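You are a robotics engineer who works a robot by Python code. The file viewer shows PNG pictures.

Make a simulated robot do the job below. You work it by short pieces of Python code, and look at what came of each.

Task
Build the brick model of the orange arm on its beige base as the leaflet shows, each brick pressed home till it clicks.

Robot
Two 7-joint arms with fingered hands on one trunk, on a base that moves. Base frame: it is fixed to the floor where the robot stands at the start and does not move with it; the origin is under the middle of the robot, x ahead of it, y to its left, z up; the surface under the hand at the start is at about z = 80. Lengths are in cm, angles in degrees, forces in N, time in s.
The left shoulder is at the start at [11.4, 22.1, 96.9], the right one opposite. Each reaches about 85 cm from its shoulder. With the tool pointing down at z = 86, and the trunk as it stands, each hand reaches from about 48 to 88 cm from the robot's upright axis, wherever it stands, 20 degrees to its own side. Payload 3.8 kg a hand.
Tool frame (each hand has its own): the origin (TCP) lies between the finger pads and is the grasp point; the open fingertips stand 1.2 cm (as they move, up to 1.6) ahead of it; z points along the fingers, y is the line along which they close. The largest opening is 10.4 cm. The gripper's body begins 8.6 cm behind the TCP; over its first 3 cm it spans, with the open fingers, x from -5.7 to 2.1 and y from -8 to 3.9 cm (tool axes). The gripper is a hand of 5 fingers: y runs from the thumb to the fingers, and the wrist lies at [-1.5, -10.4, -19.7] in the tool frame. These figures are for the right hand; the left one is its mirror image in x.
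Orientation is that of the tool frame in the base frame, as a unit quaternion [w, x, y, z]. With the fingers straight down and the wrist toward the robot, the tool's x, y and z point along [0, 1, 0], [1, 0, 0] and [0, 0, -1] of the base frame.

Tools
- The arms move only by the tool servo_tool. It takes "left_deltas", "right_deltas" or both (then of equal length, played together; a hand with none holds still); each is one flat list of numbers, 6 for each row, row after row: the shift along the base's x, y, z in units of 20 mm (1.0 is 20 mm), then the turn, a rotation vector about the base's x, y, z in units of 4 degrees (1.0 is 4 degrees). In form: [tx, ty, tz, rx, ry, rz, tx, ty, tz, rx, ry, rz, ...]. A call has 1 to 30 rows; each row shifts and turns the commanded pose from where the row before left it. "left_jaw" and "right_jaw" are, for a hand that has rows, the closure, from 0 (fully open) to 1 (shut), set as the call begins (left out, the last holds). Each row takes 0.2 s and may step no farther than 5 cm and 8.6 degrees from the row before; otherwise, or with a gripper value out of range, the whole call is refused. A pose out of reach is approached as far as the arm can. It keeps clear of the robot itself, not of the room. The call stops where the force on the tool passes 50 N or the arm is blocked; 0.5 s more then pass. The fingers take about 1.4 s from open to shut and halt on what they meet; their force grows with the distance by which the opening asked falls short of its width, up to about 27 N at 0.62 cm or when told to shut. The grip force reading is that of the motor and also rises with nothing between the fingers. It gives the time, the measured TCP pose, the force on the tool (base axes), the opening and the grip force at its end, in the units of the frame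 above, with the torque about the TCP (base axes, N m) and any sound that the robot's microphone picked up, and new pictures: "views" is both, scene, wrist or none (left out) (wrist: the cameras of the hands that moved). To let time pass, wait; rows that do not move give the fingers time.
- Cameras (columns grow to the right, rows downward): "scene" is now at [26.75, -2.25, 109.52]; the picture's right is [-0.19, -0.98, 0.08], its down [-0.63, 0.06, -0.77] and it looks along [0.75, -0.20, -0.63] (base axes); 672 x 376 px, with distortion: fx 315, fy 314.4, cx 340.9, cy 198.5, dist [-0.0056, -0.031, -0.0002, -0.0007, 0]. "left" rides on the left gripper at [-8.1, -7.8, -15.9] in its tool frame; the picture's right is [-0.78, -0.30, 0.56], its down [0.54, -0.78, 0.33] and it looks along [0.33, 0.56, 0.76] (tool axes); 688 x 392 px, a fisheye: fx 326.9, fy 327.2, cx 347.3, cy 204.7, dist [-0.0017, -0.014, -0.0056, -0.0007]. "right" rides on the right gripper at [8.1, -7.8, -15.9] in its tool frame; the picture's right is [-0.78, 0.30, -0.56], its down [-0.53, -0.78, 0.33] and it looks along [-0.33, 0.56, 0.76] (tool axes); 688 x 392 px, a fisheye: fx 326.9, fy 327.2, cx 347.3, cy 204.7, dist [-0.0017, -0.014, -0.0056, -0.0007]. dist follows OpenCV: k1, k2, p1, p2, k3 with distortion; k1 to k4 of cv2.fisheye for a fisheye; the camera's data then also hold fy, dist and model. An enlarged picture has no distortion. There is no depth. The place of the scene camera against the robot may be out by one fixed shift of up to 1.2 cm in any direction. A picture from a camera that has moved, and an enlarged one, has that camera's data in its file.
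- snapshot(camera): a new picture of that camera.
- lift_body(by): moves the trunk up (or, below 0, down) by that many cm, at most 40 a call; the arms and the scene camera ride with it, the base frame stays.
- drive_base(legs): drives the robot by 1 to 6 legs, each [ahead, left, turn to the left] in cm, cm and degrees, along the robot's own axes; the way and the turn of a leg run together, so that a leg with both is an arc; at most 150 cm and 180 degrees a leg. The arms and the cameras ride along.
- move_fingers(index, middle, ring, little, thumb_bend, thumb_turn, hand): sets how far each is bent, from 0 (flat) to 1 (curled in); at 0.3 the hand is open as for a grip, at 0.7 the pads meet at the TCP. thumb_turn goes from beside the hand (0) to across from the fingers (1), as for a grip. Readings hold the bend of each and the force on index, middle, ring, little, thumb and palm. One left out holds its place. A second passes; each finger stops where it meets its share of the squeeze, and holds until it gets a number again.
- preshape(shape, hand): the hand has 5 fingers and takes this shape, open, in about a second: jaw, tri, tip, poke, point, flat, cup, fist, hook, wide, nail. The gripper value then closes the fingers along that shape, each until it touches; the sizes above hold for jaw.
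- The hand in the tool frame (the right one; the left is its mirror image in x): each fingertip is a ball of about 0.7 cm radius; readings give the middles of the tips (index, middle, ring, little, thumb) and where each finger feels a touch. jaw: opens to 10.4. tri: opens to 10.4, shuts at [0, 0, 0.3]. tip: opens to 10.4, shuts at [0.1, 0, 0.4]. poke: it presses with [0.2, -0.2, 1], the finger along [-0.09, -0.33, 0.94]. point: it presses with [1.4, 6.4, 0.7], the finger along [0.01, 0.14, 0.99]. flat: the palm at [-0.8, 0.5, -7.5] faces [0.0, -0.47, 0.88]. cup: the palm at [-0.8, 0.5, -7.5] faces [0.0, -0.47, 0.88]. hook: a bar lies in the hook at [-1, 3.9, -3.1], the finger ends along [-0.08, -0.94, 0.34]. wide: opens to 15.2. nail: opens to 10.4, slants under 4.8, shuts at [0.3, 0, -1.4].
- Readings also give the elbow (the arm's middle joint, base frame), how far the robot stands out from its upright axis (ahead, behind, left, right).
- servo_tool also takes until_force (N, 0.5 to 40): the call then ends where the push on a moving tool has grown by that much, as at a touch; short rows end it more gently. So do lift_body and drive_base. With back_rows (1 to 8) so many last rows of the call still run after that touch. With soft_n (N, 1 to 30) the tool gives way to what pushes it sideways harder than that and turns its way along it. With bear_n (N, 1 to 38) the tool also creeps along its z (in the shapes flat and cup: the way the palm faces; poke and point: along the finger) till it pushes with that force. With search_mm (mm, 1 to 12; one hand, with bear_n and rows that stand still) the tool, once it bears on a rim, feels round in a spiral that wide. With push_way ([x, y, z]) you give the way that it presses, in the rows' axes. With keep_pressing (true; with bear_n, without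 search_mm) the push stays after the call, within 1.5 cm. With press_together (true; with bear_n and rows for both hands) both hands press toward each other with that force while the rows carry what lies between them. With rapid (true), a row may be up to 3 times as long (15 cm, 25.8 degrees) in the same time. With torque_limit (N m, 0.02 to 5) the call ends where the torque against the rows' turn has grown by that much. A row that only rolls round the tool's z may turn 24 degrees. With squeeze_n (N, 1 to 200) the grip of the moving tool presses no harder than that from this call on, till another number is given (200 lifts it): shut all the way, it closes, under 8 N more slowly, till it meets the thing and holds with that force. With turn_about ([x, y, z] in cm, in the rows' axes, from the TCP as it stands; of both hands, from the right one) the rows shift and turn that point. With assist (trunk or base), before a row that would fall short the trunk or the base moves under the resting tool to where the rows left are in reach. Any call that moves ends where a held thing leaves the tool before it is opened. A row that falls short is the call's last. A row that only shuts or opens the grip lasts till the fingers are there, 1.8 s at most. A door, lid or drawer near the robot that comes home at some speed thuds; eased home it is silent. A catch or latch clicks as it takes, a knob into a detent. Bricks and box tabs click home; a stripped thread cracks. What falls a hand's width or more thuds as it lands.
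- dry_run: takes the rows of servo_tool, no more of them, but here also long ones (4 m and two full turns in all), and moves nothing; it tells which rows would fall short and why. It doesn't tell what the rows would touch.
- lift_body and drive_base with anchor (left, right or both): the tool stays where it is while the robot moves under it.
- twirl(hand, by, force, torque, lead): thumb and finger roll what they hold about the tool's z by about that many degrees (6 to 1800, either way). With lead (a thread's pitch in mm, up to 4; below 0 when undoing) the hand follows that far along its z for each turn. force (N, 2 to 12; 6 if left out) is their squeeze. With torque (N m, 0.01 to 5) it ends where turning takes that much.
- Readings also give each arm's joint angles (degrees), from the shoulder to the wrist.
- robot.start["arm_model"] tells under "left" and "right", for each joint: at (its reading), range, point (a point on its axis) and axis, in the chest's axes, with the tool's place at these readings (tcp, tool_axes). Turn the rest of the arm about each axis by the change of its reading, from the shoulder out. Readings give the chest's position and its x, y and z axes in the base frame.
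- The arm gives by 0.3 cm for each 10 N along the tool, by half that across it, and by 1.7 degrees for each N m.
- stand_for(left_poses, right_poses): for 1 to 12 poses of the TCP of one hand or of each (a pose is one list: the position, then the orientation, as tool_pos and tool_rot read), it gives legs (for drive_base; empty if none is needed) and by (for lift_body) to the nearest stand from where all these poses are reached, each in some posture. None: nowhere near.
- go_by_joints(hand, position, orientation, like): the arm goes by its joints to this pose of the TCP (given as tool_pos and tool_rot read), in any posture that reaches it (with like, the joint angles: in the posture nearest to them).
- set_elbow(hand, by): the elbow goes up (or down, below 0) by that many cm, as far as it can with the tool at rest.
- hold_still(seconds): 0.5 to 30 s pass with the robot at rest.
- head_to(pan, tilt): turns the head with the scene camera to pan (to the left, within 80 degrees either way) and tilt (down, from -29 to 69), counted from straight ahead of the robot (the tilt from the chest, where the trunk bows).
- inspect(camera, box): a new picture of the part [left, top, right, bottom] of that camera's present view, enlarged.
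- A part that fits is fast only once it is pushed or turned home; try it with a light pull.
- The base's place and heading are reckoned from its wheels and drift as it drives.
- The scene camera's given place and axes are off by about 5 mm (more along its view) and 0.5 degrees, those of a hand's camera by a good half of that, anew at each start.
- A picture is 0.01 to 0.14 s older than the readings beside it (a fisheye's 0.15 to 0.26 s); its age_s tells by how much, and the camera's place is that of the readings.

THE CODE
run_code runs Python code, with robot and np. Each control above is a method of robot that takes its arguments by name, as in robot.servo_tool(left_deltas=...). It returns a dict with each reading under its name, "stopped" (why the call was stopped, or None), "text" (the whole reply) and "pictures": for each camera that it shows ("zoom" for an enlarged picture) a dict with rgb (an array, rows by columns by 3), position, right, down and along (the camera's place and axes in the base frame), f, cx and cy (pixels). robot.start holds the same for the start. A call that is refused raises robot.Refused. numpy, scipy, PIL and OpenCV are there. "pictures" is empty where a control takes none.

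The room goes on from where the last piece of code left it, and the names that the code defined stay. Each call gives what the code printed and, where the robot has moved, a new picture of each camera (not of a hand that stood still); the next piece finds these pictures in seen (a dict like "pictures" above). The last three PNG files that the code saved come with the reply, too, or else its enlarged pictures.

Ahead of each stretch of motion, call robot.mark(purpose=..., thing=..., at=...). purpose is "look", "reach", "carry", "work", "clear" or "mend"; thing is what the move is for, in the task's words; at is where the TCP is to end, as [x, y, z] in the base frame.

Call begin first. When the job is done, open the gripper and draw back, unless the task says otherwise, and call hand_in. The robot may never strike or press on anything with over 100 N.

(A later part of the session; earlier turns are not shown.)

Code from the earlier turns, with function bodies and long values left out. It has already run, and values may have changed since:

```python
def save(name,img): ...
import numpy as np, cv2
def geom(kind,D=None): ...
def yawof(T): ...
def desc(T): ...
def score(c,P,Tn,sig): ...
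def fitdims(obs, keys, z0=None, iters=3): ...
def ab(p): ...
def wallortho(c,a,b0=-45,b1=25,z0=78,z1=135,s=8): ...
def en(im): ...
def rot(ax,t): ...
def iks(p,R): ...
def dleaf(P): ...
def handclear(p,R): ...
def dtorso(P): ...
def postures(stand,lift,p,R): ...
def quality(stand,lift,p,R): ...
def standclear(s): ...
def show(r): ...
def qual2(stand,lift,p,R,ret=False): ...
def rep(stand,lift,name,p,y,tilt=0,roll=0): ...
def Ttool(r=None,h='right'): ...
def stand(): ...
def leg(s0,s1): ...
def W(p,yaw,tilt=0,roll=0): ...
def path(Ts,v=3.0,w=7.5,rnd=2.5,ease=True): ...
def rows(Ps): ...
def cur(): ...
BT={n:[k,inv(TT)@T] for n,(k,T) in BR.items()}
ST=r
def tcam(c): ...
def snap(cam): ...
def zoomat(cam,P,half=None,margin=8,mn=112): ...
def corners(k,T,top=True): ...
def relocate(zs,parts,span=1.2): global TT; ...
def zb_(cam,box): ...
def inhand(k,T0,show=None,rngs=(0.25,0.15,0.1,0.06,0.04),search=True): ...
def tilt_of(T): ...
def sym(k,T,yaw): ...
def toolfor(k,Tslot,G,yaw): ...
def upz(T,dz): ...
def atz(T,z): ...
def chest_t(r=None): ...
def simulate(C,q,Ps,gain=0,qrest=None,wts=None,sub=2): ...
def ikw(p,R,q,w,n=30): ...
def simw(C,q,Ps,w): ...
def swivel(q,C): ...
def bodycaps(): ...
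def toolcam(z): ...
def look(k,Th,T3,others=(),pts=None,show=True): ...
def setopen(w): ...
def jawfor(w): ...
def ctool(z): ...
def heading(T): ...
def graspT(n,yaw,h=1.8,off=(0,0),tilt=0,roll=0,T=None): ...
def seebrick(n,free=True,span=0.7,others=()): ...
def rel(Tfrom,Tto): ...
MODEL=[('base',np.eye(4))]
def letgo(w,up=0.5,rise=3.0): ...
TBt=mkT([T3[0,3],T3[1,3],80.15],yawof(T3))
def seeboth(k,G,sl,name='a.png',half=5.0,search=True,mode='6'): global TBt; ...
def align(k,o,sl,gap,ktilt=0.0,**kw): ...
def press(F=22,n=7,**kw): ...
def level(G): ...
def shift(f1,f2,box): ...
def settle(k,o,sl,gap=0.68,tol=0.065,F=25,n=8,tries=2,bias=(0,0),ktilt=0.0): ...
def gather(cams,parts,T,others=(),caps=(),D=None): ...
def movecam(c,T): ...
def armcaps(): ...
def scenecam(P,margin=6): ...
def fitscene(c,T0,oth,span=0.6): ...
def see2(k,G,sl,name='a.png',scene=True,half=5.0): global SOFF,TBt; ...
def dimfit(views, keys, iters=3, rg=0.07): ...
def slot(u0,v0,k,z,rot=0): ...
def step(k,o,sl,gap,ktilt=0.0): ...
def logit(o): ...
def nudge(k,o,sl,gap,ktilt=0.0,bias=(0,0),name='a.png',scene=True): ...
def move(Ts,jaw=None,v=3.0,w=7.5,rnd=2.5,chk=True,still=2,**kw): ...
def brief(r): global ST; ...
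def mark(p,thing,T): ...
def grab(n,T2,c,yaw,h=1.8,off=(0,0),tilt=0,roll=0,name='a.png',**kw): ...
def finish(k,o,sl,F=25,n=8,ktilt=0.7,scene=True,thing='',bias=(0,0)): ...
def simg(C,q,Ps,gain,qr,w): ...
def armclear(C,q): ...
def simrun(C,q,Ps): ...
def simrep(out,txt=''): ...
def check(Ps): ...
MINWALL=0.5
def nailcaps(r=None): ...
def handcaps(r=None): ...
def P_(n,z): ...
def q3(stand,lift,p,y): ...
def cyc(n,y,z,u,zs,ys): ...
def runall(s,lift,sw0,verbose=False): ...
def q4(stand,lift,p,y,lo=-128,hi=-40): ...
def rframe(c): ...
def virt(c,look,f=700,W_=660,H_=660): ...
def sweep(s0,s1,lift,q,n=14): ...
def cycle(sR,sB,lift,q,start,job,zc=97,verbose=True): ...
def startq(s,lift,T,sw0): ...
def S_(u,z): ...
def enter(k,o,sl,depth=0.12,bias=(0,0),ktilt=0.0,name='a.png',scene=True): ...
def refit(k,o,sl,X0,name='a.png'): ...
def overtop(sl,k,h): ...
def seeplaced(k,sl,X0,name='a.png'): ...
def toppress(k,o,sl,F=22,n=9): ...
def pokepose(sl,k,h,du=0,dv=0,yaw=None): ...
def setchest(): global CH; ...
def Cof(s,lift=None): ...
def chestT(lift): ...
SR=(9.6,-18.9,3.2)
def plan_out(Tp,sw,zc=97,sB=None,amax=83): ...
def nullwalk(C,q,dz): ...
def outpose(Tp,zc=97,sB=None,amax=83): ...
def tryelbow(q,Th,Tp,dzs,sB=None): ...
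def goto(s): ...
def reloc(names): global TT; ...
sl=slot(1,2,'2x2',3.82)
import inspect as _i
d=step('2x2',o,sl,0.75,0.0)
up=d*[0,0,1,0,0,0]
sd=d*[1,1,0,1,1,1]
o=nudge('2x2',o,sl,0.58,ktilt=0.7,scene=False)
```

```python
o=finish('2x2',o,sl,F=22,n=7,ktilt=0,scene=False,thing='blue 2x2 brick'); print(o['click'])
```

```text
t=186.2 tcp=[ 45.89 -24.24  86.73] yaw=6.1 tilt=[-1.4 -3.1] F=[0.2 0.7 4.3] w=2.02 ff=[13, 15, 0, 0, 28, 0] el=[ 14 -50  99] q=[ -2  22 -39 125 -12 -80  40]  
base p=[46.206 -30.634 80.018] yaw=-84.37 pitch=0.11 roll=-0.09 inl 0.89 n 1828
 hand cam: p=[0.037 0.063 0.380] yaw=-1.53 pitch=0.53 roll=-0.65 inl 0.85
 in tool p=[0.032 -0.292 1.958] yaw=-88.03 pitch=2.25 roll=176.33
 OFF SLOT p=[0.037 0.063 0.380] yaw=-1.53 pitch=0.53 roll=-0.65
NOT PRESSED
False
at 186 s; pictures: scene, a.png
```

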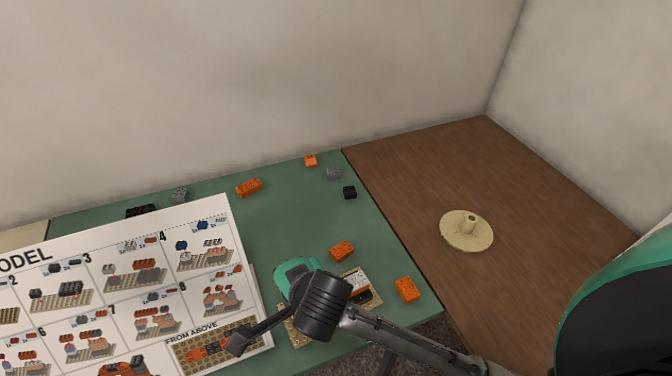

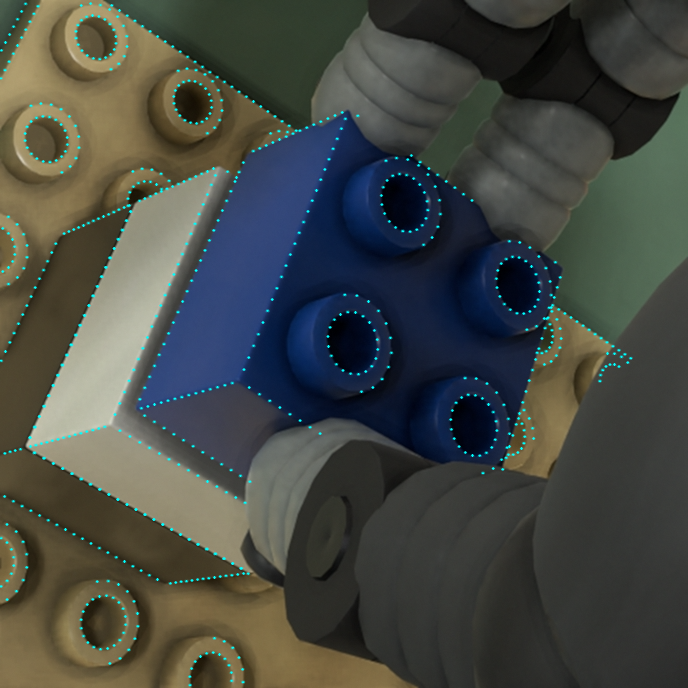

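```python
d=step('2x2',o,sl,o['E'][2,3],0.0); print(d*[2,2,2,4,4,4])
brief(robot.servo_tool(right_deltas=list(d*[1.2,1.2,0,1,1,1])+[0]*18,views='none'))
o=see2('2x2',o['G'],sl,scene=False)
```

```text
[-0.08  0.02  0.    0.    0.    1.52]
t=187.1 tcp=[ 45.95 -24.19  86.8 ] yaw=7.5 tilt=[-1.4 -3. ] F=[0.9 0.5 2.3] w=2.04 ff=[14, 15, 0, 0, 28, 0] el=[ 14 -50  99] q=[ -2  22 -39 125 -12 -79  40]  
base p=[46.268 -30.685 79.964] yaw=-84.53 pitch=0.11 roll=-0.02 inl 0.90 n 1887
 hand cam: p=[0.001 -0.001 0.313] yaw=-0.14 pitch=-0.20 roll=-0.19 inl 0.82
 in tool p=[-0.001 -0.274 1.958] yaw=-88.04 pitch=1.85 roll=177.21
 OFF SLOT p=[0.001 -0.001 0.313] yaw=-0.14 pitch=-0.20 roll=-0.19
at 187 s; pictures: scene, a.png
```

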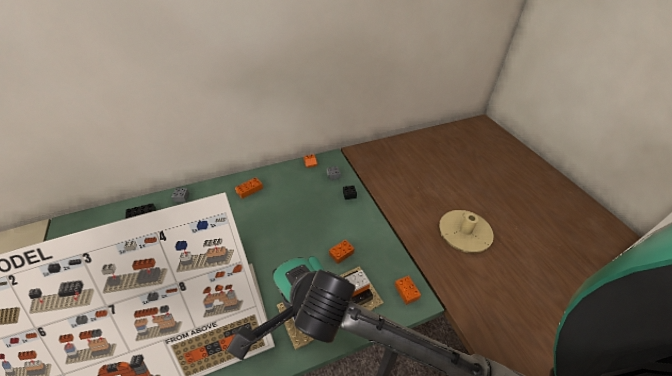

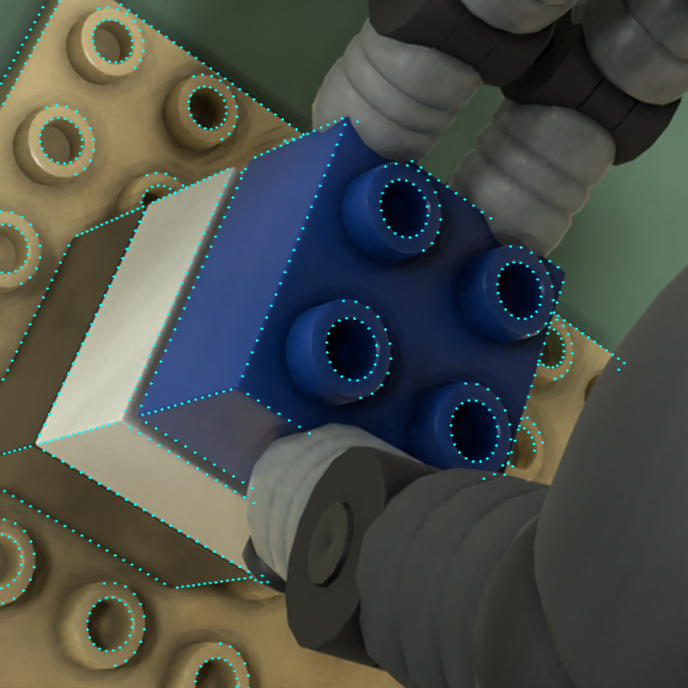

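```python
mark('work','blue 2x2 brick',upz(cur(),-0.3))
r=press(22,7); o=see2('2x2',o['G'],sl,scene=False); print('click' in r['text'])
```

```text
t=188.7 tcp=[ 45.9  -24.22  86.22] yaw=7.4 tilt=[-1.7 -2.8] F=[-2.3 -2.1 21.7] w=2.14 ff=[13, 16, 0, 0, 31, 0] el=[ 14 -50  99] q=[ -2  22 -39 124 -12 -78  40]  ['heard: click']
base p=[46.216 -30.742 80.049] yaw=-84.66 pitch=-0.14 roll=-0.12 inl 0.90 n 1733
 hand cam: p=[0.013 0.009 -0.027] yaw=-0.05 pitch=0.09 roll=-0.13 inl 0.83
 in tool p=[-0.043 -0.348 1.815] yaw=-88.17 pitch=2.26 roll=177.17
 OFF SLOT p=[0.013 0.009 -0.027] yaw=-0.05 pitch=0.09 roll=-0.13
True
at 189 s; pictures: scene, right, a.png
```

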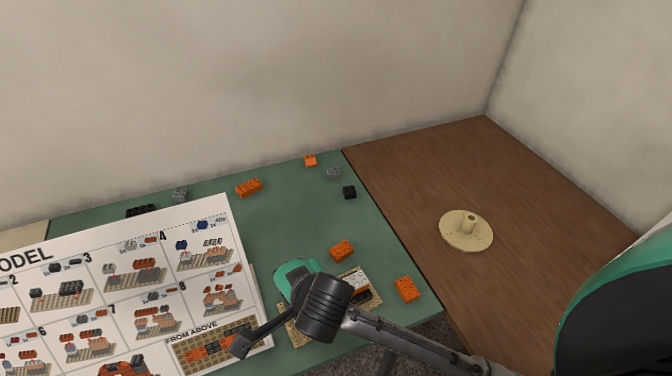

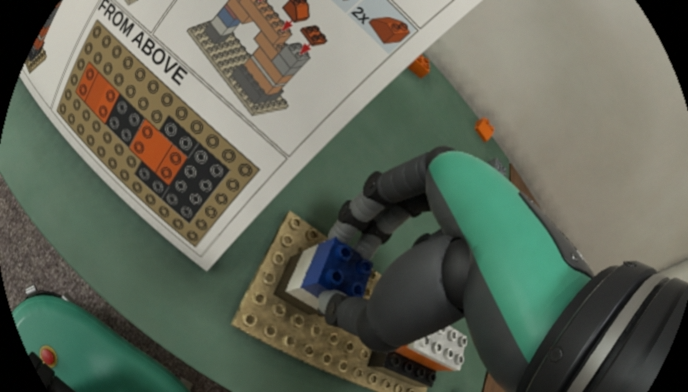

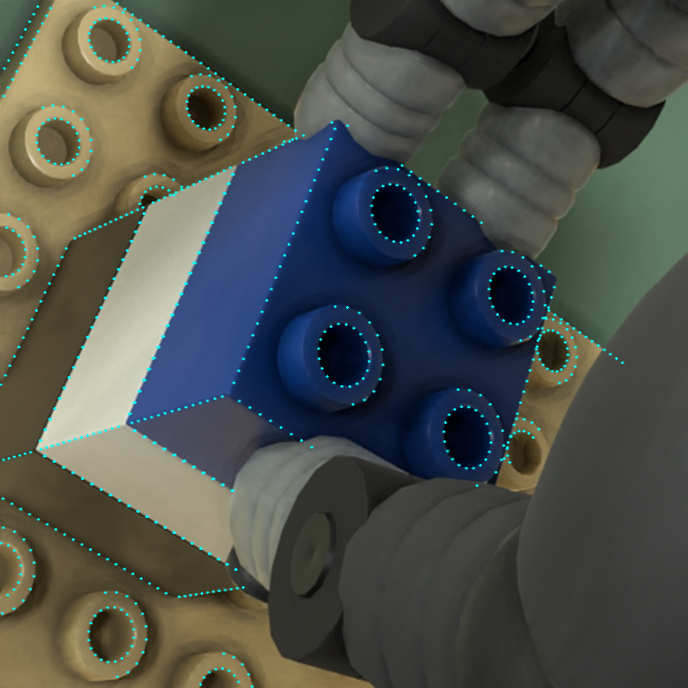

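```python
MODEL.append(('2x2',sl))
mark('clear','blue 2x2 brick',upz(cur(),3.8))
letgo(4.8,up=1.0,rise=2.8)
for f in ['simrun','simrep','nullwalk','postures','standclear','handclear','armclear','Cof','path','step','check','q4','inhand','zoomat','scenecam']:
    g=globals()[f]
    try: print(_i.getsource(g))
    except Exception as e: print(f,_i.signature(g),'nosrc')
print(stand(), {n:(v[0],desc(v[1])) for n,v in BT.items()})
```

```text
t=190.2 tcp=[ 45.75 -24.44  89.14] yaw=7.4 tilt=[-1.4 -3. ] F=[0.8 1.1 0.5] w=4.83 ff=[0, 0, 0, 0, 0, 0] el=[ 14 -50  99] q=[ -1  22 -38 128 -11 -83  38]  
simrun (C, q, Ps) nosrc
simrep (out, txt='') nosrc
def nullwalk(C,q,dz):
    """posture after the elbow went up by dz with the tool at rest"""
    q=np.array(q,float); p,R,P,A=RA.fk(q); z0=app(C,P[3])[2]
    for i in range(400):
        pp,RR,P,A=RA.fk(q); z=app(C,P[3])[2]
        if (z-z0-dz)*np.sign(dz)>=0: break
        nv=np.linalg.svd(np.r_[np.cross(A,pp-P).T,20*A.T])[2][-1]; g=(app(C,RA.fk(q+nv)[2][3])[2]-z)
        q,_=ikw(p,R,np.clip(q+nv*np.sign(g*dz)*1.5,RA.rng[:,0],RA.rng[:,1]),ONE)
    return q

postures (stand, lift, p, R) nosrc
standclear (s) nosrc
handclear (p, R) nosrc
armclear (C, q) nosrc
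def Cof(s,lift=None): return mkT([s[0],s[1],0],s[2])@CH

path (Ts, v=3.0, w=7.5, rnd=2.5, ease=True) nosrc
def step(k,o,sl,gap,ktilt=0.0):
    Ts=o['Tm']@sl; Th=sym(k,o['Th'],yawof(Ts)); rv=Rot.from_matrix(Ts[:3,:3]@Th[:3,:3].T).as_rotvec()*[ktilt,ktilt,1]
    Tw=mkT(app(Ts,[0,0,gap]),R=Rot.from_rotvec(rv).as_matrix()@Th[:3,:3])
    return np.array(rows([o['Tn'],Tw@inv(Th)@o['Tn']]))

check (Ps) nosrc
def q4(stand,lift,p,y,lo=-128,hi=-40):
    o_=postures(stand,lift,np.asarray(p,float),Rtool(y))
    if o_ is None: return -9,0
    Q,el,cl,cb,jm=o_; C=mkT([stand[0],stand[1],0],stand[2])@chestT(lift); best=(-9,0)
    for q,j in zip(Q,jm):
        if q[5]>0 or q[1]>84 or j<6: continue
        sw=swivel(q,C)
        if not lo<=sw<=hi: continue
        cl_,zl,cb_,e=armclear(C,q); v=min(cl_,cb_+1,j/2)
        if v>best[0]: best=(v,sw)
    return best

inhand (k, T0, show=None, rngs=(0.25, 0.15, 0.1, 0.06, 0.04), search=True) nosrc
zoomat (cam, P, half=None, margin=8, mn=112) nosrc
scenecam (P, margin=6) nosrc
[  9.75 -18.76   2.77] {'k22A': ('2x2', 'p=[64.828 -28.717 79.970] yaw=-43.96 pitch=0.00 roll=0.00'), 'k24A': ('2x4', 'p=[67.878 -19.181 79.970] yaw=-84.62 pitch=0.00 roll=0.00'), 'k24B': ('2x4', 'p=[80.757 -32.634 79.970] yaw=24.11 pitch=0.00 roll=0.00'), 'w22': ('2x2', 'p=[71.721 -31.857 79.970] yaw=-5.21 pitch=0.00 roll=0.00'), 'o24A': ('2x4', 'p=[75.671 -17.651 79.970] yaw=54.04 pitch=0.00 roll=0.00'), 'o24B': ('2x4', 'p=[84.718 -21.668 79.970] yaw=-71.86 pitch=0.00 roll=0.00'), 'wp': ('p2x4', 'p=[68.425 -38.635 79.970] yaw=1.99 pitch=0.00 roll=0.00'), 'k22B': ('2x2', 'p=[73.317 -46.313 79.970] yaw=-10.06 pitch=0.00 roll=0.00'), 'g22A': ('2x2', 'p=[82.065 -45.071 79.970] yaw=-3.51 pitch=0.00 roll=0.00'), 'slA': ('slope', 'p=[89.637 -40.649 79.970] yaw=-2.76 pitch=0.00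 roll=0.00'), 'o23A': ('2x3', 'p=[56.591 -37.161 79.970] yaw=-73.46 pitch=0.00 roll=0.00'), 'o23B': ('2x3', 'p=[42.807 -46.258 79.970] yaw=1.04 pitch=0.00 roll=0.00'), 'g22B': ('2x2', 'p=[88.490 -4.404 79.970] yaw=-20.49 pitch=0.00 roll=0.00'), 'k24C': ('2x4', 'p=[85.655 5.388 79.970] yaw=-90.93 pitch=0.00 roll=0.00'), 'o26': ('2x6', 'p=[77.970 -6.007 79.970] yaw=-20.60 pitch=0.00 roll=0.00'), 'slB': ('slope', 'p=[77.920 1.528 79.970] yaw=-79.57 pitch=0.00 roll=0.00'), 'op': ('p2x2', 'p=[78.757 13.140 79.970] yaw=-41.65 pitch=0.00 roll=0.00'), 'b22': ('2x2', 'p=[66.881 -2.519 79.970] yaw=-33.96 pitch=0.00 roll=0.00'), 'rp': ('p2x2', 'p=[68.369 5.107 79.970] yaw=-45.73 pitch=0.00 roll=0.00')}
at 190 s; pictures: scene, right
```

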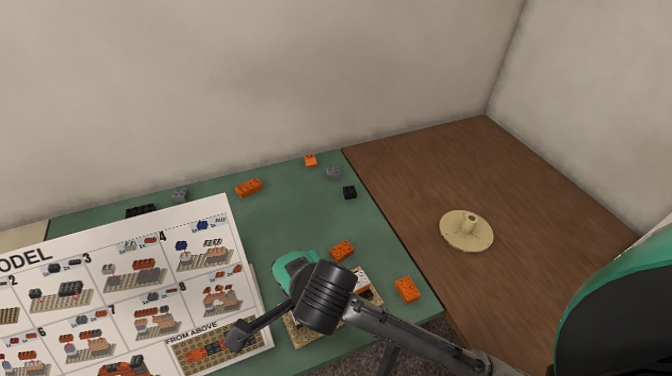

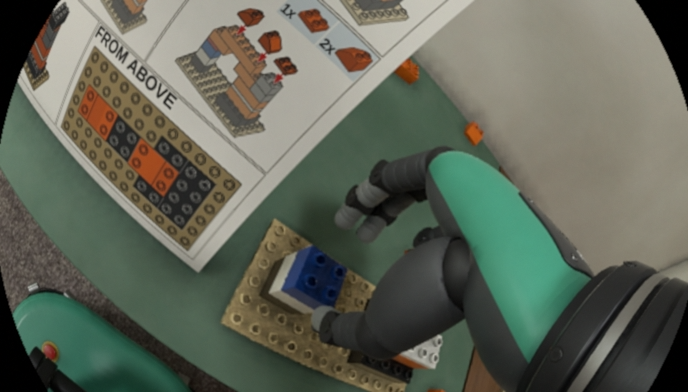

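```python
q=np.array(ST['right_joint angles'],float); C=Cof(stand())
print(np.round(chest_t(ST),2)); print(np.round(C,2))
for tilt in (0,5,10,-5,-10):
    Tp=graspT('o24B',18.1,1.85,tilt=tilt)
    Ps=path([cur(),upz(cur(),1.5),W([58,-32,91],8),W([70,-30,90],12),upz(Tp,4),Tp])
    try: simrep(simrun(C,q,Ps),'tilt %d'%tilt)
    except Exception as e: print(e)
    print('  hand',handclear(Tp[:3,3],Tp[:3,:3]), np.round(Tp[:3,2],2))
Tp=graspT('o24B',18.1,1.85)
Ps=path([cur(),upz(cur(),1.5),W([58,-32,91],8),W([70,-30,90],12),upz(Tp,4),Tp])
print(check(Ps))
print(MINWALL)
```

```text
[[  1.    -0.05   0.03   7.62]
 [  0.05   1.     0.   -18.87]
 [ -0.03  -0.     1.   127.31]
 [  0.     0.     0.     1.  ]]
[[  1.    -0.05   0.03   7.73]
 [  0.05   1.     0.   -18.77]
 [ -0.03  -0.     1.   127.33]
 [  0.     0.     0.     1.  ]]
tilt 0 err 13.74 arm-leaflet 8.4 lowest 92 body 3.5 joint margin 15 (j4) dq 31 end q=[  66    6 -107   27   94  -28   12] el=[ 39 -40 114]
  hand (14.653080209321029, 2.8137316057300836) [ 0.  0. -1.]
tilt 5 err 13.18 arm-leaflet 8.3 lowest 94 body 3.7 joint margin 15 (j4) dq 29 end q=[  70    9 -111   34   98  -29   15] el=[ 39 -41 115]
  hand (15.727152324051652, 2.326914506996701) [-0.08 -0.03 -1.  ]
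tilt 10 err 14.74 arm-leaflet 7.1 lowest 94 body 3.5 joint margin 15 (j4) dq 26 end q=[ 66   4 -95  27  80 -42  13] el=[ 39 -39 114]
  hand (16.965675705418185, 1.8640528872223285) [-0.17 -0.05 -0.98]
tilt -5 err 10.60 arm-leaflet 8.6 lowest 92 body 3.1 joint margin 11 (j4) dq 43 end q=[  68    5 -117   26   96  -16   16] el=[ 39 -40 114]
  hand (13.785357555665161, 3.32079921135292) [ 0.08  0.03 -1.  ]
tilt -10 err 10.42 arm-leaflet 9.8 lowest 90 body 3.5 joint margin 15 (j4) dq 66 end q=[  65    4 -114   22   95  -13   14] el=[ 38 -39 113]
  hand (13.127661135405678, 3.7606601657976766) [ 0.17  0.05 -0.98]
rows 19 hand-leaflet 2.3 hand-wall 2.8 | right hand would fall short: row 15, 16, 17, 18 (row 15: the arm is stretched; short by 1.2 cm and 0.0 degrees; the last pose is in reach with the trunk moved by -25.0 cm; with assist the robot looks for a place from which the row | err 13.88 arm-leaflet 8.4 lowest 92 body 3.5 joint margin 15 (j4) dq 30 end q=[  66    6 -107   27   94  -28   12] el=[ 39 -40 114]
False
0.5
at 190 s; pictures: scene
```

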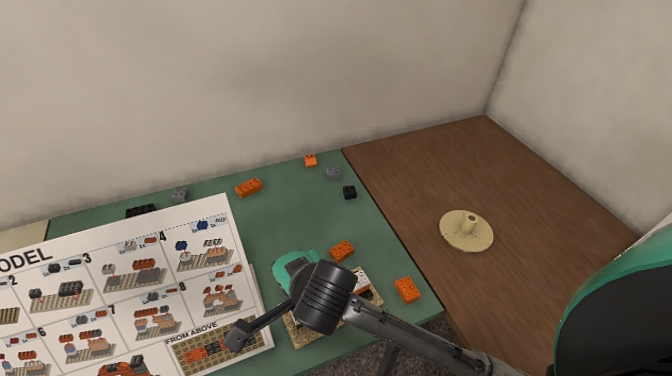

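```python
Tp=graspT('o24B',18.1,1.85)
for s in [(10.5,-18.6,22),(10.5,-18.6,27),(10.5,-18.4,32),(11,-18,38)]:
    To,Th=outpose(Tp,zc=90,sB=s,amax=81)
    Ps=path([cur(),upz(cur(),1.5),To]); out=simrun(Cof(stand()),q,Ps); simrep(out,'out %s'%(s,)); 
    print(type(out), out.keys() if isinstance(out,dict) else len(out), np.round(To[:3,3],1), np.round(standclear(s),1))
    q1=out['q'] if isinstance(out,dict) else None
    if q1 is not None: tryelbow(q1,Th,Tp,(0,),sB=s)
```

```text
out (10.5, -18.6, 22) err 0.00 arm-leaflet 14.3 lowest 94 body 5.7 joint margin 15 (j4) dq 8 end q=[ 40  22 -18  66  22 -62  11] el=[ 32 -50 107]
<class 'list'> 16 [ 75.3 -44.9  90. ] [8.2 5.5 9.4]
out (10.5, -18.6, 27) err 0.00 arm-leaflet 15.9 lowest 94 body 5.7 joint margin 14 (j4) dq 7 end q=[ 34  28 -14  73  23 -64  13] el=[ 30 -53 106]
<class 'list'> 17 [ 72.8 -50.5  90. ] [9.2 4.9 8.6]
out (10.5, -18.4, 32) err 0.00 arm-leaflet 17.0 lowest 94 body 5.7 joint margin 14 (j4) dq 6 end q=[ 27  33  -9  79  25 -65  16] el=[ 26 -56 106]
<class 'list'> 17 [ 69.7 -56.   90. ] [10.4  4.4  8.1]
out (11, -18, 38) err 0.00 arm-leaflet 17.0 lowest 94 body 5.7 joint margin 14 (j4) dq 6 end q=[ 15  40  -1  86  28 -65  20] el=[ 22 -59 106]
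<class 'list'> 18 [ 64.8 -62.1  90. ] [11.2  3.5  7.9]
at 190 s; pictures: none, as the robot has not moved
```

```python
print(out[-1])
for s in [(10.5,-18.6,22),(10.5,-18.6,27),(10.5,-18.4,32)]:
    To,Th=outpose(Tp,zc=90,sB=s,amax=81)
    out=simrun(Cof(stand()),q,path([cur(),upz(cur(),1.5),To]))
    q1=[x for x in out[-1] if np.ndim(x)==1 and len(x)==7][0]
    tryelbow(q1,Th,Tp,(0,),sB=s)
```

```text
(array([ 15.44,  40.27,  -0.99,  86.27,  28.11, -64.91,  19.67]), np.float64(0.0031160047126485234), 37.44317945580719, 100.72370669361524, 8.910578351784118, array([ 21.67, -59.14, 106.22]), np.float64(50.09038516495416), np.int64(6))
elbow +0 sweep [10.  9.  7.] err 0.01 arm-leaflet 9.4 lowest 97 body 5.7 joint margin 26 (j4) dq 11 end q=[ 53  14 -19  28  24 -40   0] el=[ 45 -35 111]
elbow +0 sweep [11.  9.  7.] err 0.00 arm-leaflet 10.4 lowest 97 body 6.6 joint margin 40 (j4) dq 9 end q=[ 44  21 -16  42  24 -45   5] el=[ 45 -37 109]
elbow +0 sweep [11.  9.  7.] err 0.00 arm-leaflet 11.1 lowest 97 body 7.3 joint margin 50 (j4) dq 8 end q=[ 36  28 -12  52  25 -48   8] el=[ 45 -38 107]
at 190 s; pictures: none, as the robot has not moved
```

```python
SM=(10.5,-18.6,26)
n='o24B'; Tp=graspT(n,18.1,1.85); mark('reach','orange 2x4 brick',Tp)
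To,Th=outpose(Tp,zc=90,sB=SM,amax=81)
move([upz(cur(),1.2),To],jaw=jawfor(5.4),still=0)
print(sweep(tuple(stand()),SM,27,np.array(ST['right_joint angles'],float))[0])
goto(SM)
reloc(['o24B','o26'])
Tp=graspT(n,18.1,1.85)
move([upz(Tp,3.4)],still=3)
T2,c=seebrick(n)
```

```text
rows 15 hand-leaflet 3.2 hand-wall 14.4 | ok | err 0.00 arm-leaflet 15.5 lowest 94 body 5.7 joint margin 15 (j4) dq 7 end q=[ 35  27 -15  71  23 -64  13] el=[ 30 -52 107]
t=193.6 tcp=[ 73.4  -49.21  89.76] yaw=-4.9 tilt=[-0.2  0.1] F=[ 0.6 -0.3  0.6] w=5.34 ff=[0, 0, 0, 0, 0, 0] el=[ 30 -52 107] q=[ 35  26 -14  71  22 -64  12]  
[10.58  9.48  6.38]
t=195.6 tcp=[ 81.12 -21.4   89.8 ] yaw=18.4 tilt=[-0.1  0.2] F=[-0.1 -0.1  0.4] w=5.34 ff=[0, 0, 0, 0, 0, 0] el=[ 42 -41 107] q=[ 35  26 -14  71  22 -63  13]  
stand [ 10.55 -18.56  25.57] [8.9 5.  8.8]
reloc score 0.58 inl 0.94 shift [ 0.11 -0.23 -0.08] yaw -0.12
rows 5 hand-leaflet 9.3 hand-wall 2.8 | ok | err 0.00 arm-leaflet 10.4 lowest 100 body 6.7 joint margin 45 (j2) dq 9 end q=[ 44  22 -16  49  23 -51   6] el=[ 45 -38 109]
t=197.3 tcp=[ 84.51 -21.67  85.33] yaw=18.1 tilt=[ 0.2 -0.3] F=[ 0.2 -0.7  0.1] w=5.34 ff=[0, 0, 0, 0, 0, 0] el=[ 44 -38 109] q=[ 44  22 -16  48  23 -52   6]  
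o24B seen: score 0.54 p=[84.972 -21.782 79.847] yaw=-71.98 pitch=0.00 roll=0.00 inl 0.9 n 499 | from map [ 0.25 -0.11 -0.12] -0.1 | in tool [-0.08  0.2   5.21]
at 197 s; pictures: scene, right, left, 462_zoom.png, 466_zoom.png
```

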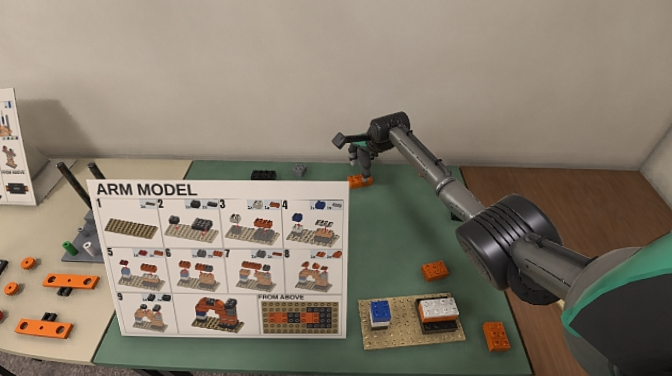

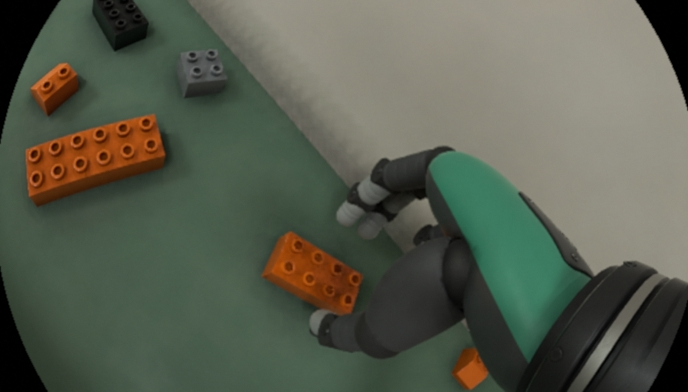

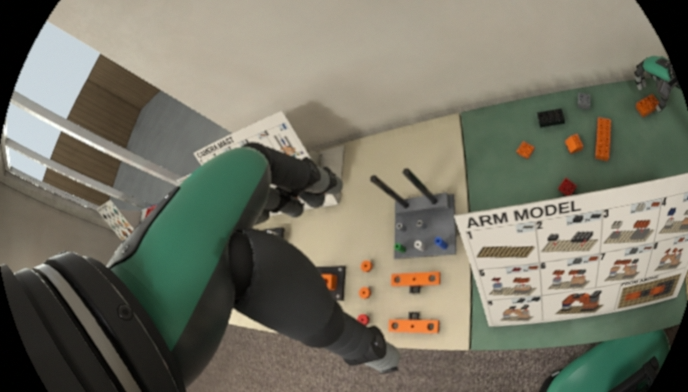

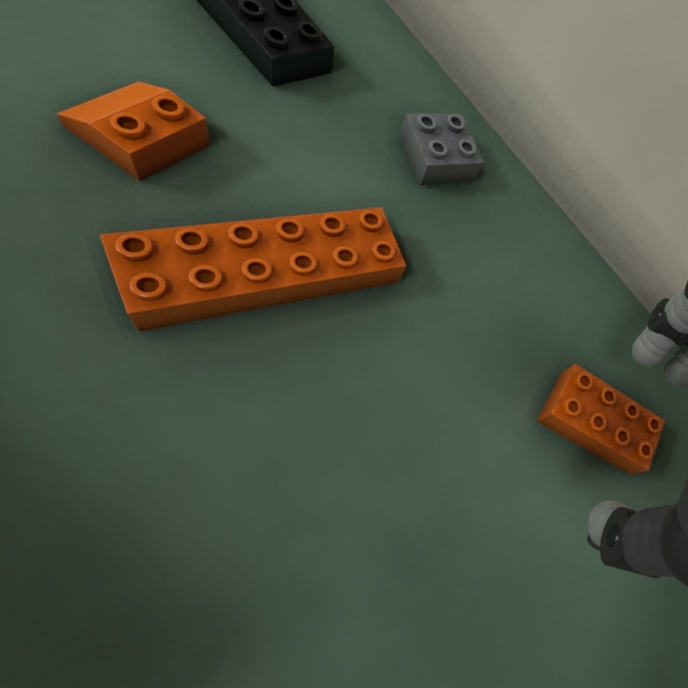

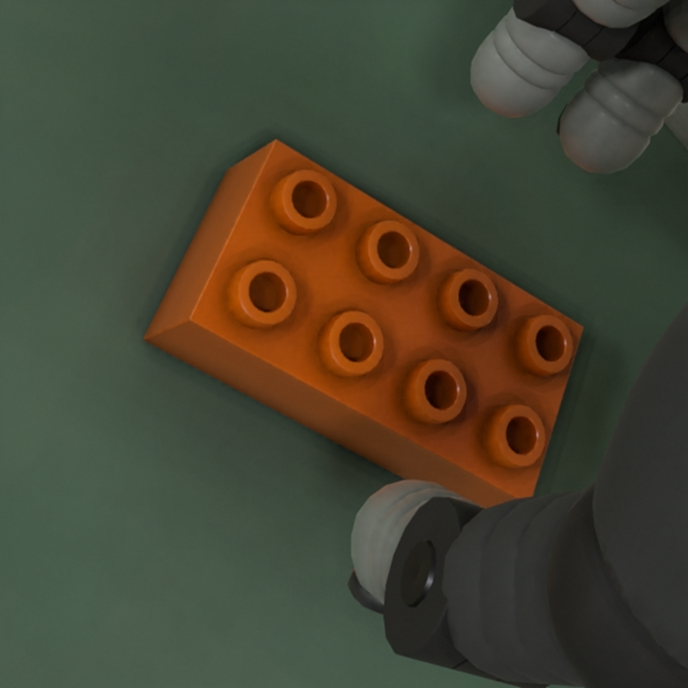

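```python
from PIL import Image
ims=[]
for box in [(100,243,168,297),(163,243,231,297),(226,243,294,297),(285,243,353,297),(108,288,176,342),(176,288,262,342)]:
    z=robot.inspect(camera='scene',box=list(box))['pictures']['zoom']['rgb']; ims.append(np.array(Image.fromarray(z).resize((660,524))))
save('a.png',np.hstack(ims[:2])); save('b.png',np.hstack(ims[2:4])); save('c.png',np.hstack(ims[4:]))
```

```text
at 197 s; pictures: a.png, b.png, c.png
```

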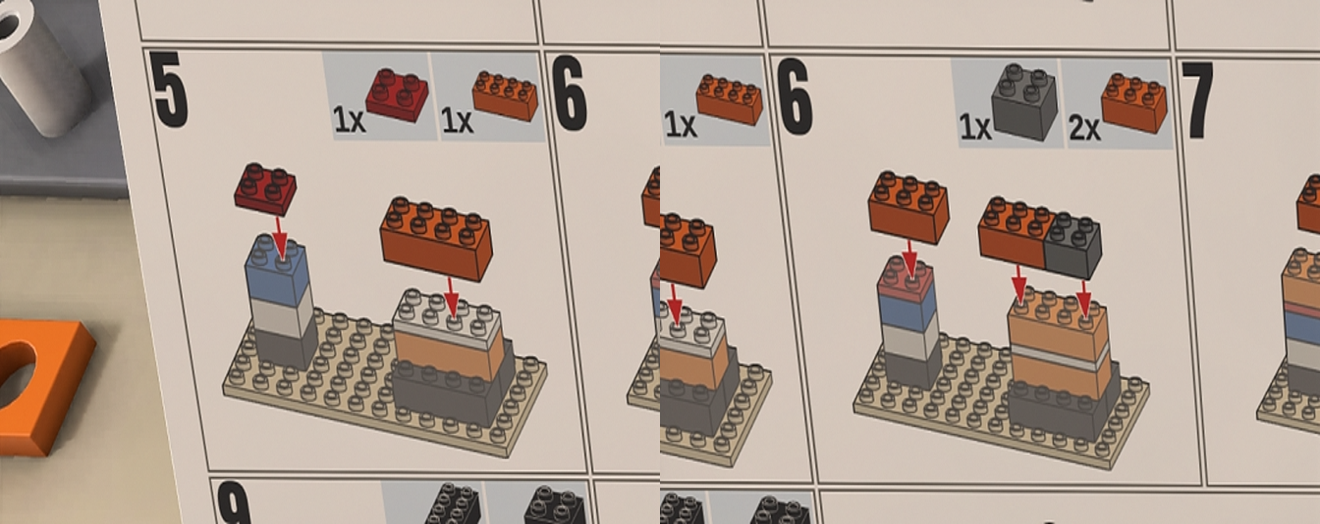

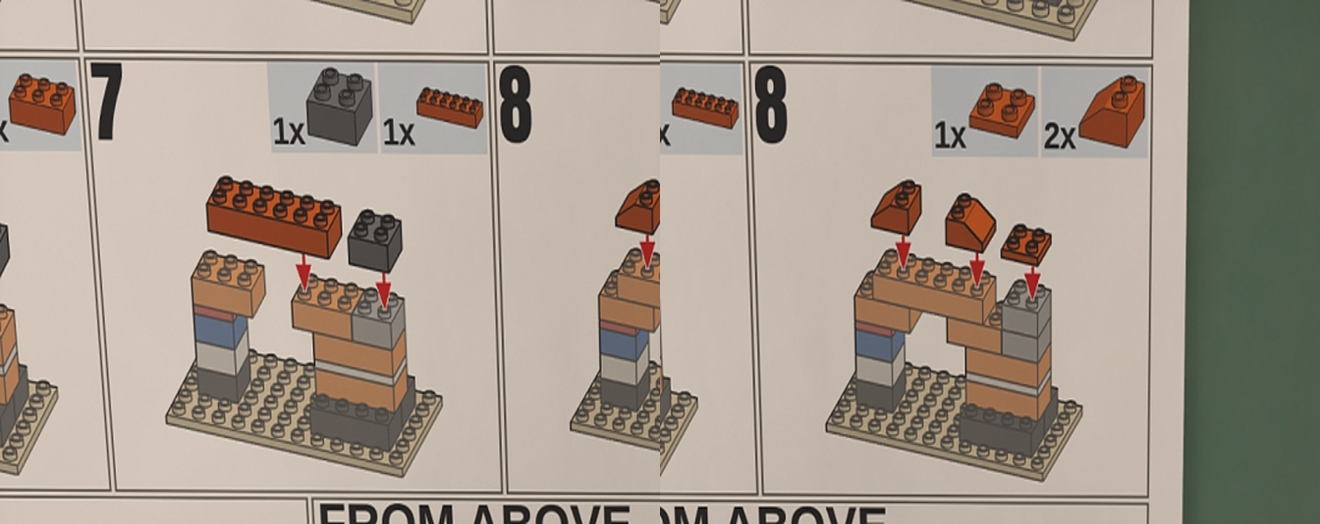

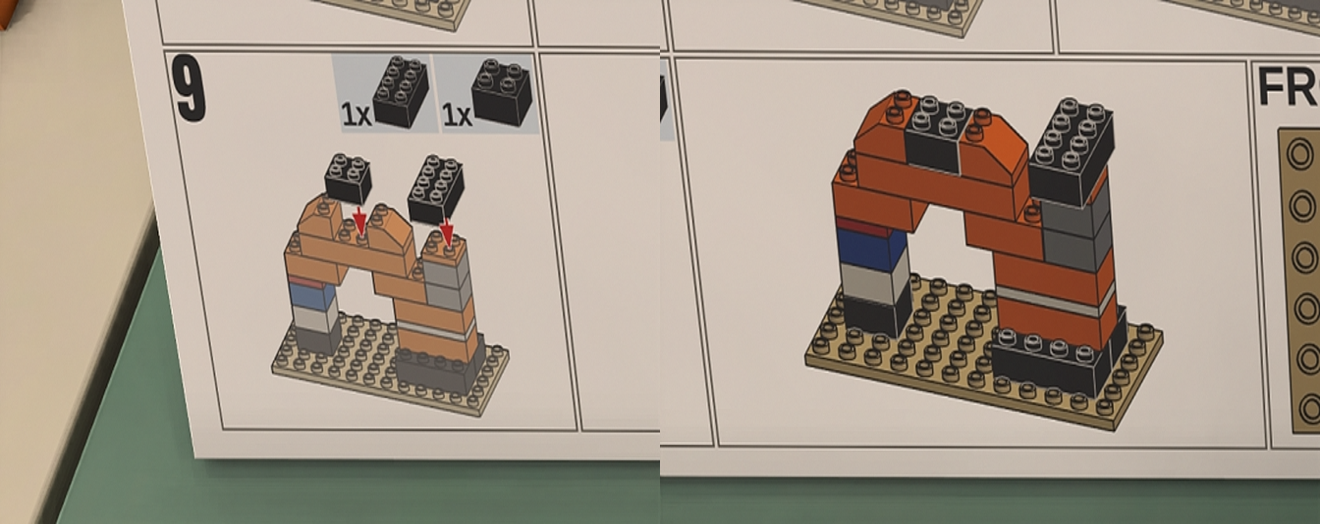

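```python
G=grab(n,T2,c,18.0,h=1.85,squeeze_n=200)
```

```text
t=198.6 tcp=[ 84.89 -21.69  81.89] yaw=18.0 tilt=[-0.4  0.1] F=[ 0.4  0.7 -0.5] w=5.34 ff=[0, 0, 0, 0, 0, 0] el=[ 45 -37 109] q=[ 45  20 -16  40  23 -44   4]  
t=200.5 tcp=[ 84.88 -21.7   81.88] yaw=18.0 tilt=[-0.4  0.1] F=[-0.5 -0.7  0.1] w=2.40 ff=[12, 13, 0, 0, 25, 0] el=[ 45 -37 109] q=[ 45  20 -16  40  23 -44   4]  
held inl 0.83 | in tool p=[-0.027 -0.064 1.830] yaw=-177.69 pitch=0.33 roll=177.90 [[0.96, 1.6, 0.34], [-0.99, 1.53, 0.39], None, None, [0.07, -1.57, 0.24]]
at 200 s; pictures: scene, right, a.png
```

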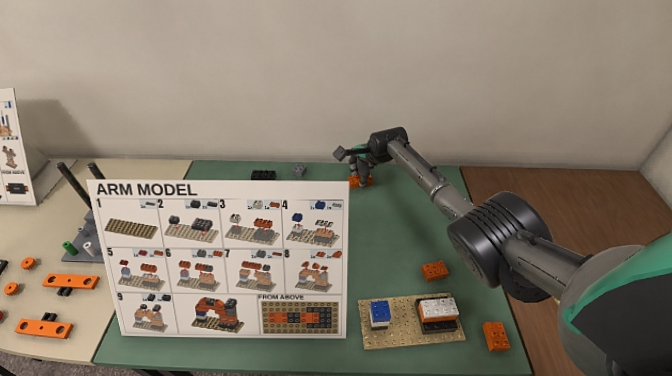

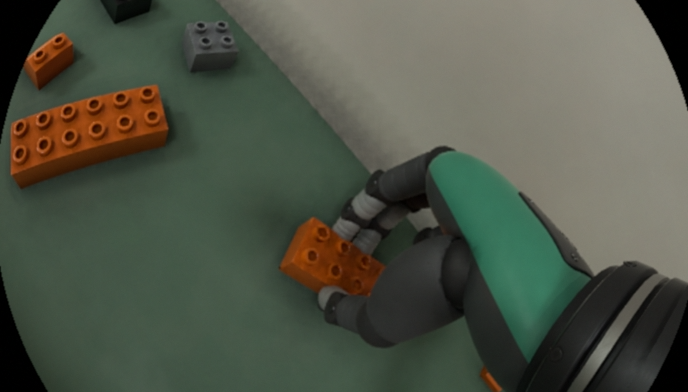

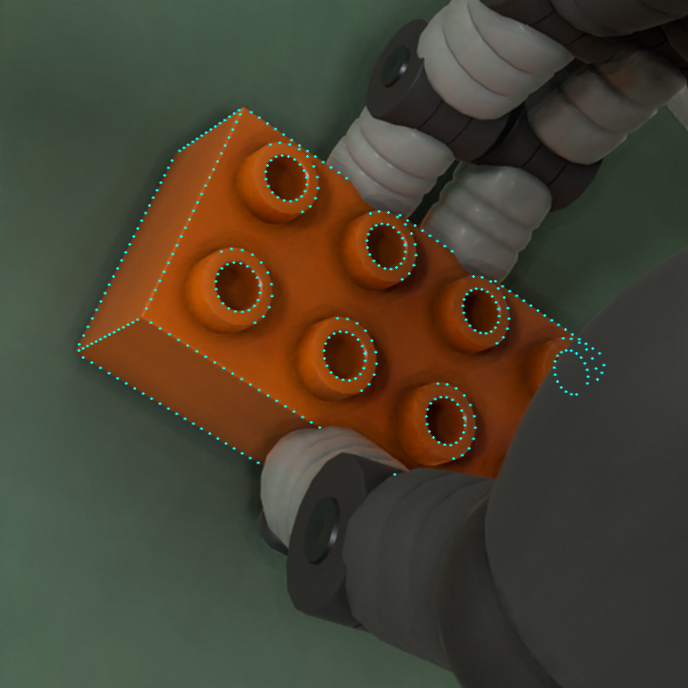

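```python
k='2x4'; sl=slot(7,2,k,4.48)
Tgt=toolfor(k,TBt@sl,level(G),5); print(desc(Tgt)); mark('carry','orange 2x4 brick',Tgt)
T1=cur(); move([upz(T1,3),W([77,-23,90.5],20)],still=0)
print(sweep(tuple(stand()),SR,27,np.array(ST['right_joint angles'],float))[0])
goto(SR)
move([atz(Tgt,90.5),upz(Tgt,1.5)],still=3)
o=see2(k,G,sl,scene=False)
```

```text
p=[46.722 -35.486 86.968] yaw=97.64 pitch=0.00 roll=180.00
rows 7 hand-leaflet 5.3 hand-wall 2.7 | ok | err 0.01 arm-leaflet 9.5 lowest 97 body 6.4 joint margin 37 (j4) dq 11 end q=[ 26  30 -11  85  24 -67  14] el=[ 40 -45 105]
t=202.4 tcp=[ 76.85 -23.05  90.46] yaw=20.0 tilt=[ 0.1 -0.1] F=[-1.1 -0.6 -0.7] w=2.30 ff=[12, 13, 0, 0, 25, 0] el=[ 40 -44 105] q=[ 26  30 -11  85  24 -68  14]  
[ 9.88  5.32 10.47]
t=204.4 tcp=[ 69.35 -48.7   90.52] yaw=-2.5 tilt=[0. 0.] F=[-0.5 -0.6 -0.5] w=2.28 ff=[12, 13, 0, 0, 25, 0] el=[ 27 -54 105] q=[ 26  30 -11  85  24 -68  14]  
stand [  9.86 -19.2    3.69] [ 7.7  9.3 12.8]
rows 12 hand-leaflet 14.5 hand-wall 18.4 | ok | err 0.00 arm-leaflet 22.5 lowest 97 body 7.5 joint margin 10 (j4) dq 7 end q=[-14  32 -14 132   9 -72  29] el=[ 10 -56 102]
t=207.4 tcp=[ 46.66 -35.29  88.51] yaw=7.6 tilt=[0.1 0.1] F=[-0.  -0.1 -0.1] w=2.28 ff=[12, 13, 0, 0, 25, 0] el=[ 10 -56 102] q=[-14  32 -14 133   9 -72  28]  
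base p=[46.185 -30.705 79.909] yaw=-84.16 pitch=-0.14 roll=0.02 inl 0.88 n 2763
 hand cam: p=[-0.012 -0.008 1.524] yaw=1.30 pitch=-0.47 roll=-1.29 inl 0.86
 in tool p=[-0.071 -0.087 1.850] yaw=-179.69 pitch=0.78 roll=178.66
 OFF SLOT p=[-0.012 -0.008 1.524] yaw=1.30 pitch=-0.47 roll=-1.29
at 207 s; pictures: scene, right, left, a.png
```

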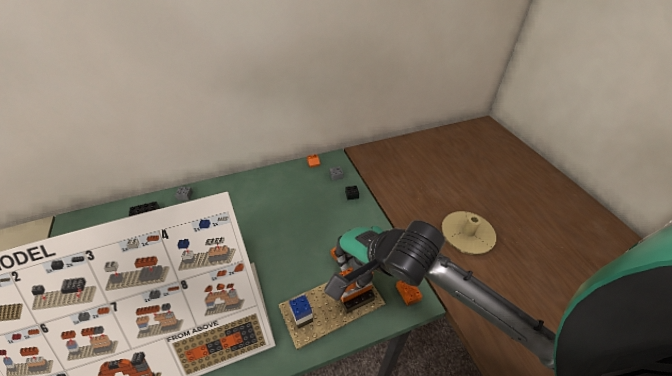

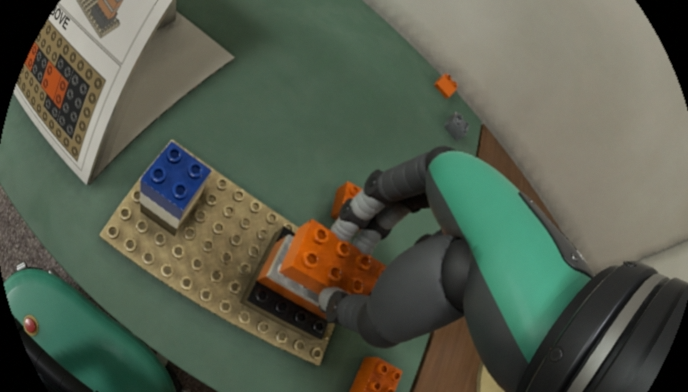

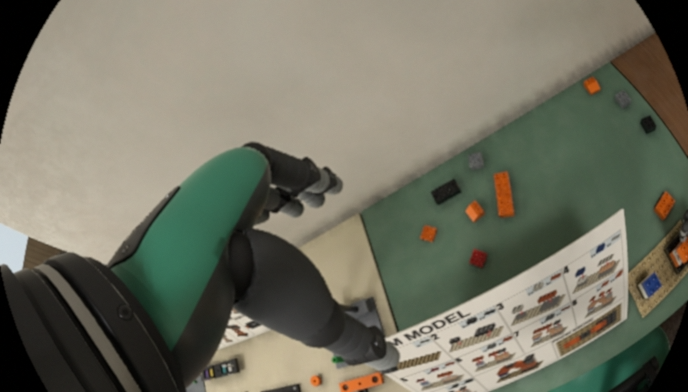

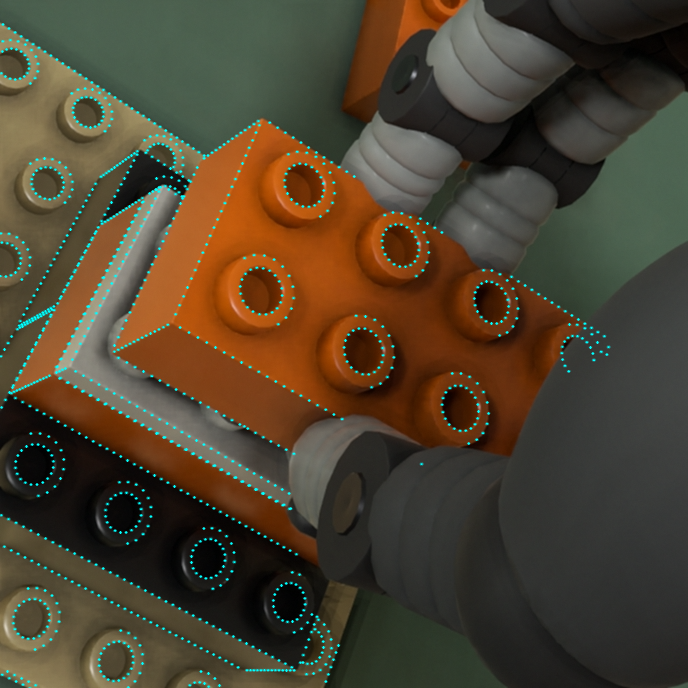

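```python
def good(k,E,tol=0.05):
    return np.abs(E[:2,3]).max()<tol and abs(np.radians(yawof(E)))*geom(k)['L']<0.04
def slide(k,o,sl,gain=1.2,dz=0,scene=False):
    d=step(k,o,sl,o['E'][2,3]+dz,0.0)
    brief(robot.servo_tool(right_deltas=list(d*[gain,gain,1,1,1,1])+[0]*18,views='none')); return see2(k,o['G'],sl,scene=scene)
def fin2(k,o,sl,F=25,n=8,thing='',scene=False,ktilt=0.7,dopress=True):
    mark('work',thing,upz(cur(),-o['E'][2,3]))
    if o['E'][2,3]>0.8: o=nudge(k,o,sl,0.6,ktilt=ktilt,scene=scene)
    o=enter(k,o,sl,depth=0.16,ktilt=0,scene=scene)
    for i in range(2):
        E=o['E']
        if good(k,E,0.045) or (good(k,E,0.07) and E[2,3]<0.35) or np.abs(E[:2,3]).max()>0.2: break
        o=slide(k,o,sl,scene=scene)
    E=o['E']; o['click']=False
    if dopress and (good(k,E,0.045) and E[2,3]<0.42 or good(k,E,0.07) and E[2,3]<0.35):
        r=press(F,n); o=see2(k,o['G'],sl,scene=scene); o['click']='click' in r['text']
    else: print('NOT PRESSED')
    print('click',o['click']); return o
o=fin2(k,o,sl,25,8,'orange 2x4 brick')
```

```text
t=208.5 tcp=[ 46.74 -35.33  87.48] yaw=6.5 tilt=[-0.8  0.3] F=[-0.3 -0.7  0. ] w=2.35 ff=[13, 13, 0, 0, 26, 0] el=[  9 -55 102] q=[-16  31 -14 132   7 -70  29]  
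base p=[46.205 -30.636 79.918] yaw=-84.06 pitch=-0.21 roll=-0.07 inl 0.89 n 2469
 hand cam: p=[0.009 0.024 0.531] yaw=-1.11 pitch=0.55 roll=-0.06 inl 0.87
 in tool p=[-0.056 -0.080 1.858] yaw=-178.29 pitch=-0.04 roll=179.13
 OFF SLOT p=[0.009 0.024 0.531] yaw=-1.11 pitch=0.55 roll=-0.06
t=210.0 tcp=[ 46.67 -35.36  87.41] yaw=7.6 tilt=[-0.8  0.2] F=[-0.8 -0.1  3.3] w=2.36 ff=[13, 13, 0, 0, 26, 0] el=[  9 -56 102] q=[-16  32 -14 131   8 -69  29]  
base p=[46.202 -30.788 79.875] yaw=-84.13 pitch=-0.09 roll=0.01 inl 0.89 n 2553
 hand cam: p=[-0.010 -0.002 0.353] yaw=0.04 pitch=0.08 roll=0.12 inl 0.89
 in tool p=[-0.072 -0.076 1.841] yaw=-178.39 pitch=0.32 roll=179.21
 OFF SLOT p=[-0.010 -0.002 0.353] yaw=0.04 pitch=0.08 roll=0.12
t=211.8 tcp=[ 46.76 -35.23  86.9 ] yaw=7.4 tilt=[-1.3  0.3] F=[-3.5 -2.9 23.8] w=2.41 ff=[13, 14, 0, 0, 31, 0] el=[  9 -56 102] q=[-16  31 -14 130   7 -67  29]  ['heard: click']
base p=[46.242 -30.756 79.878] yaw=-84.14 pitch=-0.23 roll=-0.04 inl 0.91 n 2347
 hand cam: p=[0.001 0.015 -0.007] yaw=0.09 pitch=0.17 roll=0.68 inl 0.89
 in tool p=[-0.084 -0.144 1.695] yaw=-178.47 pitch=0.33 roll=179.21
 OFF SLOT p=[0.001 0.015 -0.007] yaw=0.09 pitch=0.17 roll=0.68
click True
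at 212 s; pictures: scene, right, a.png
```

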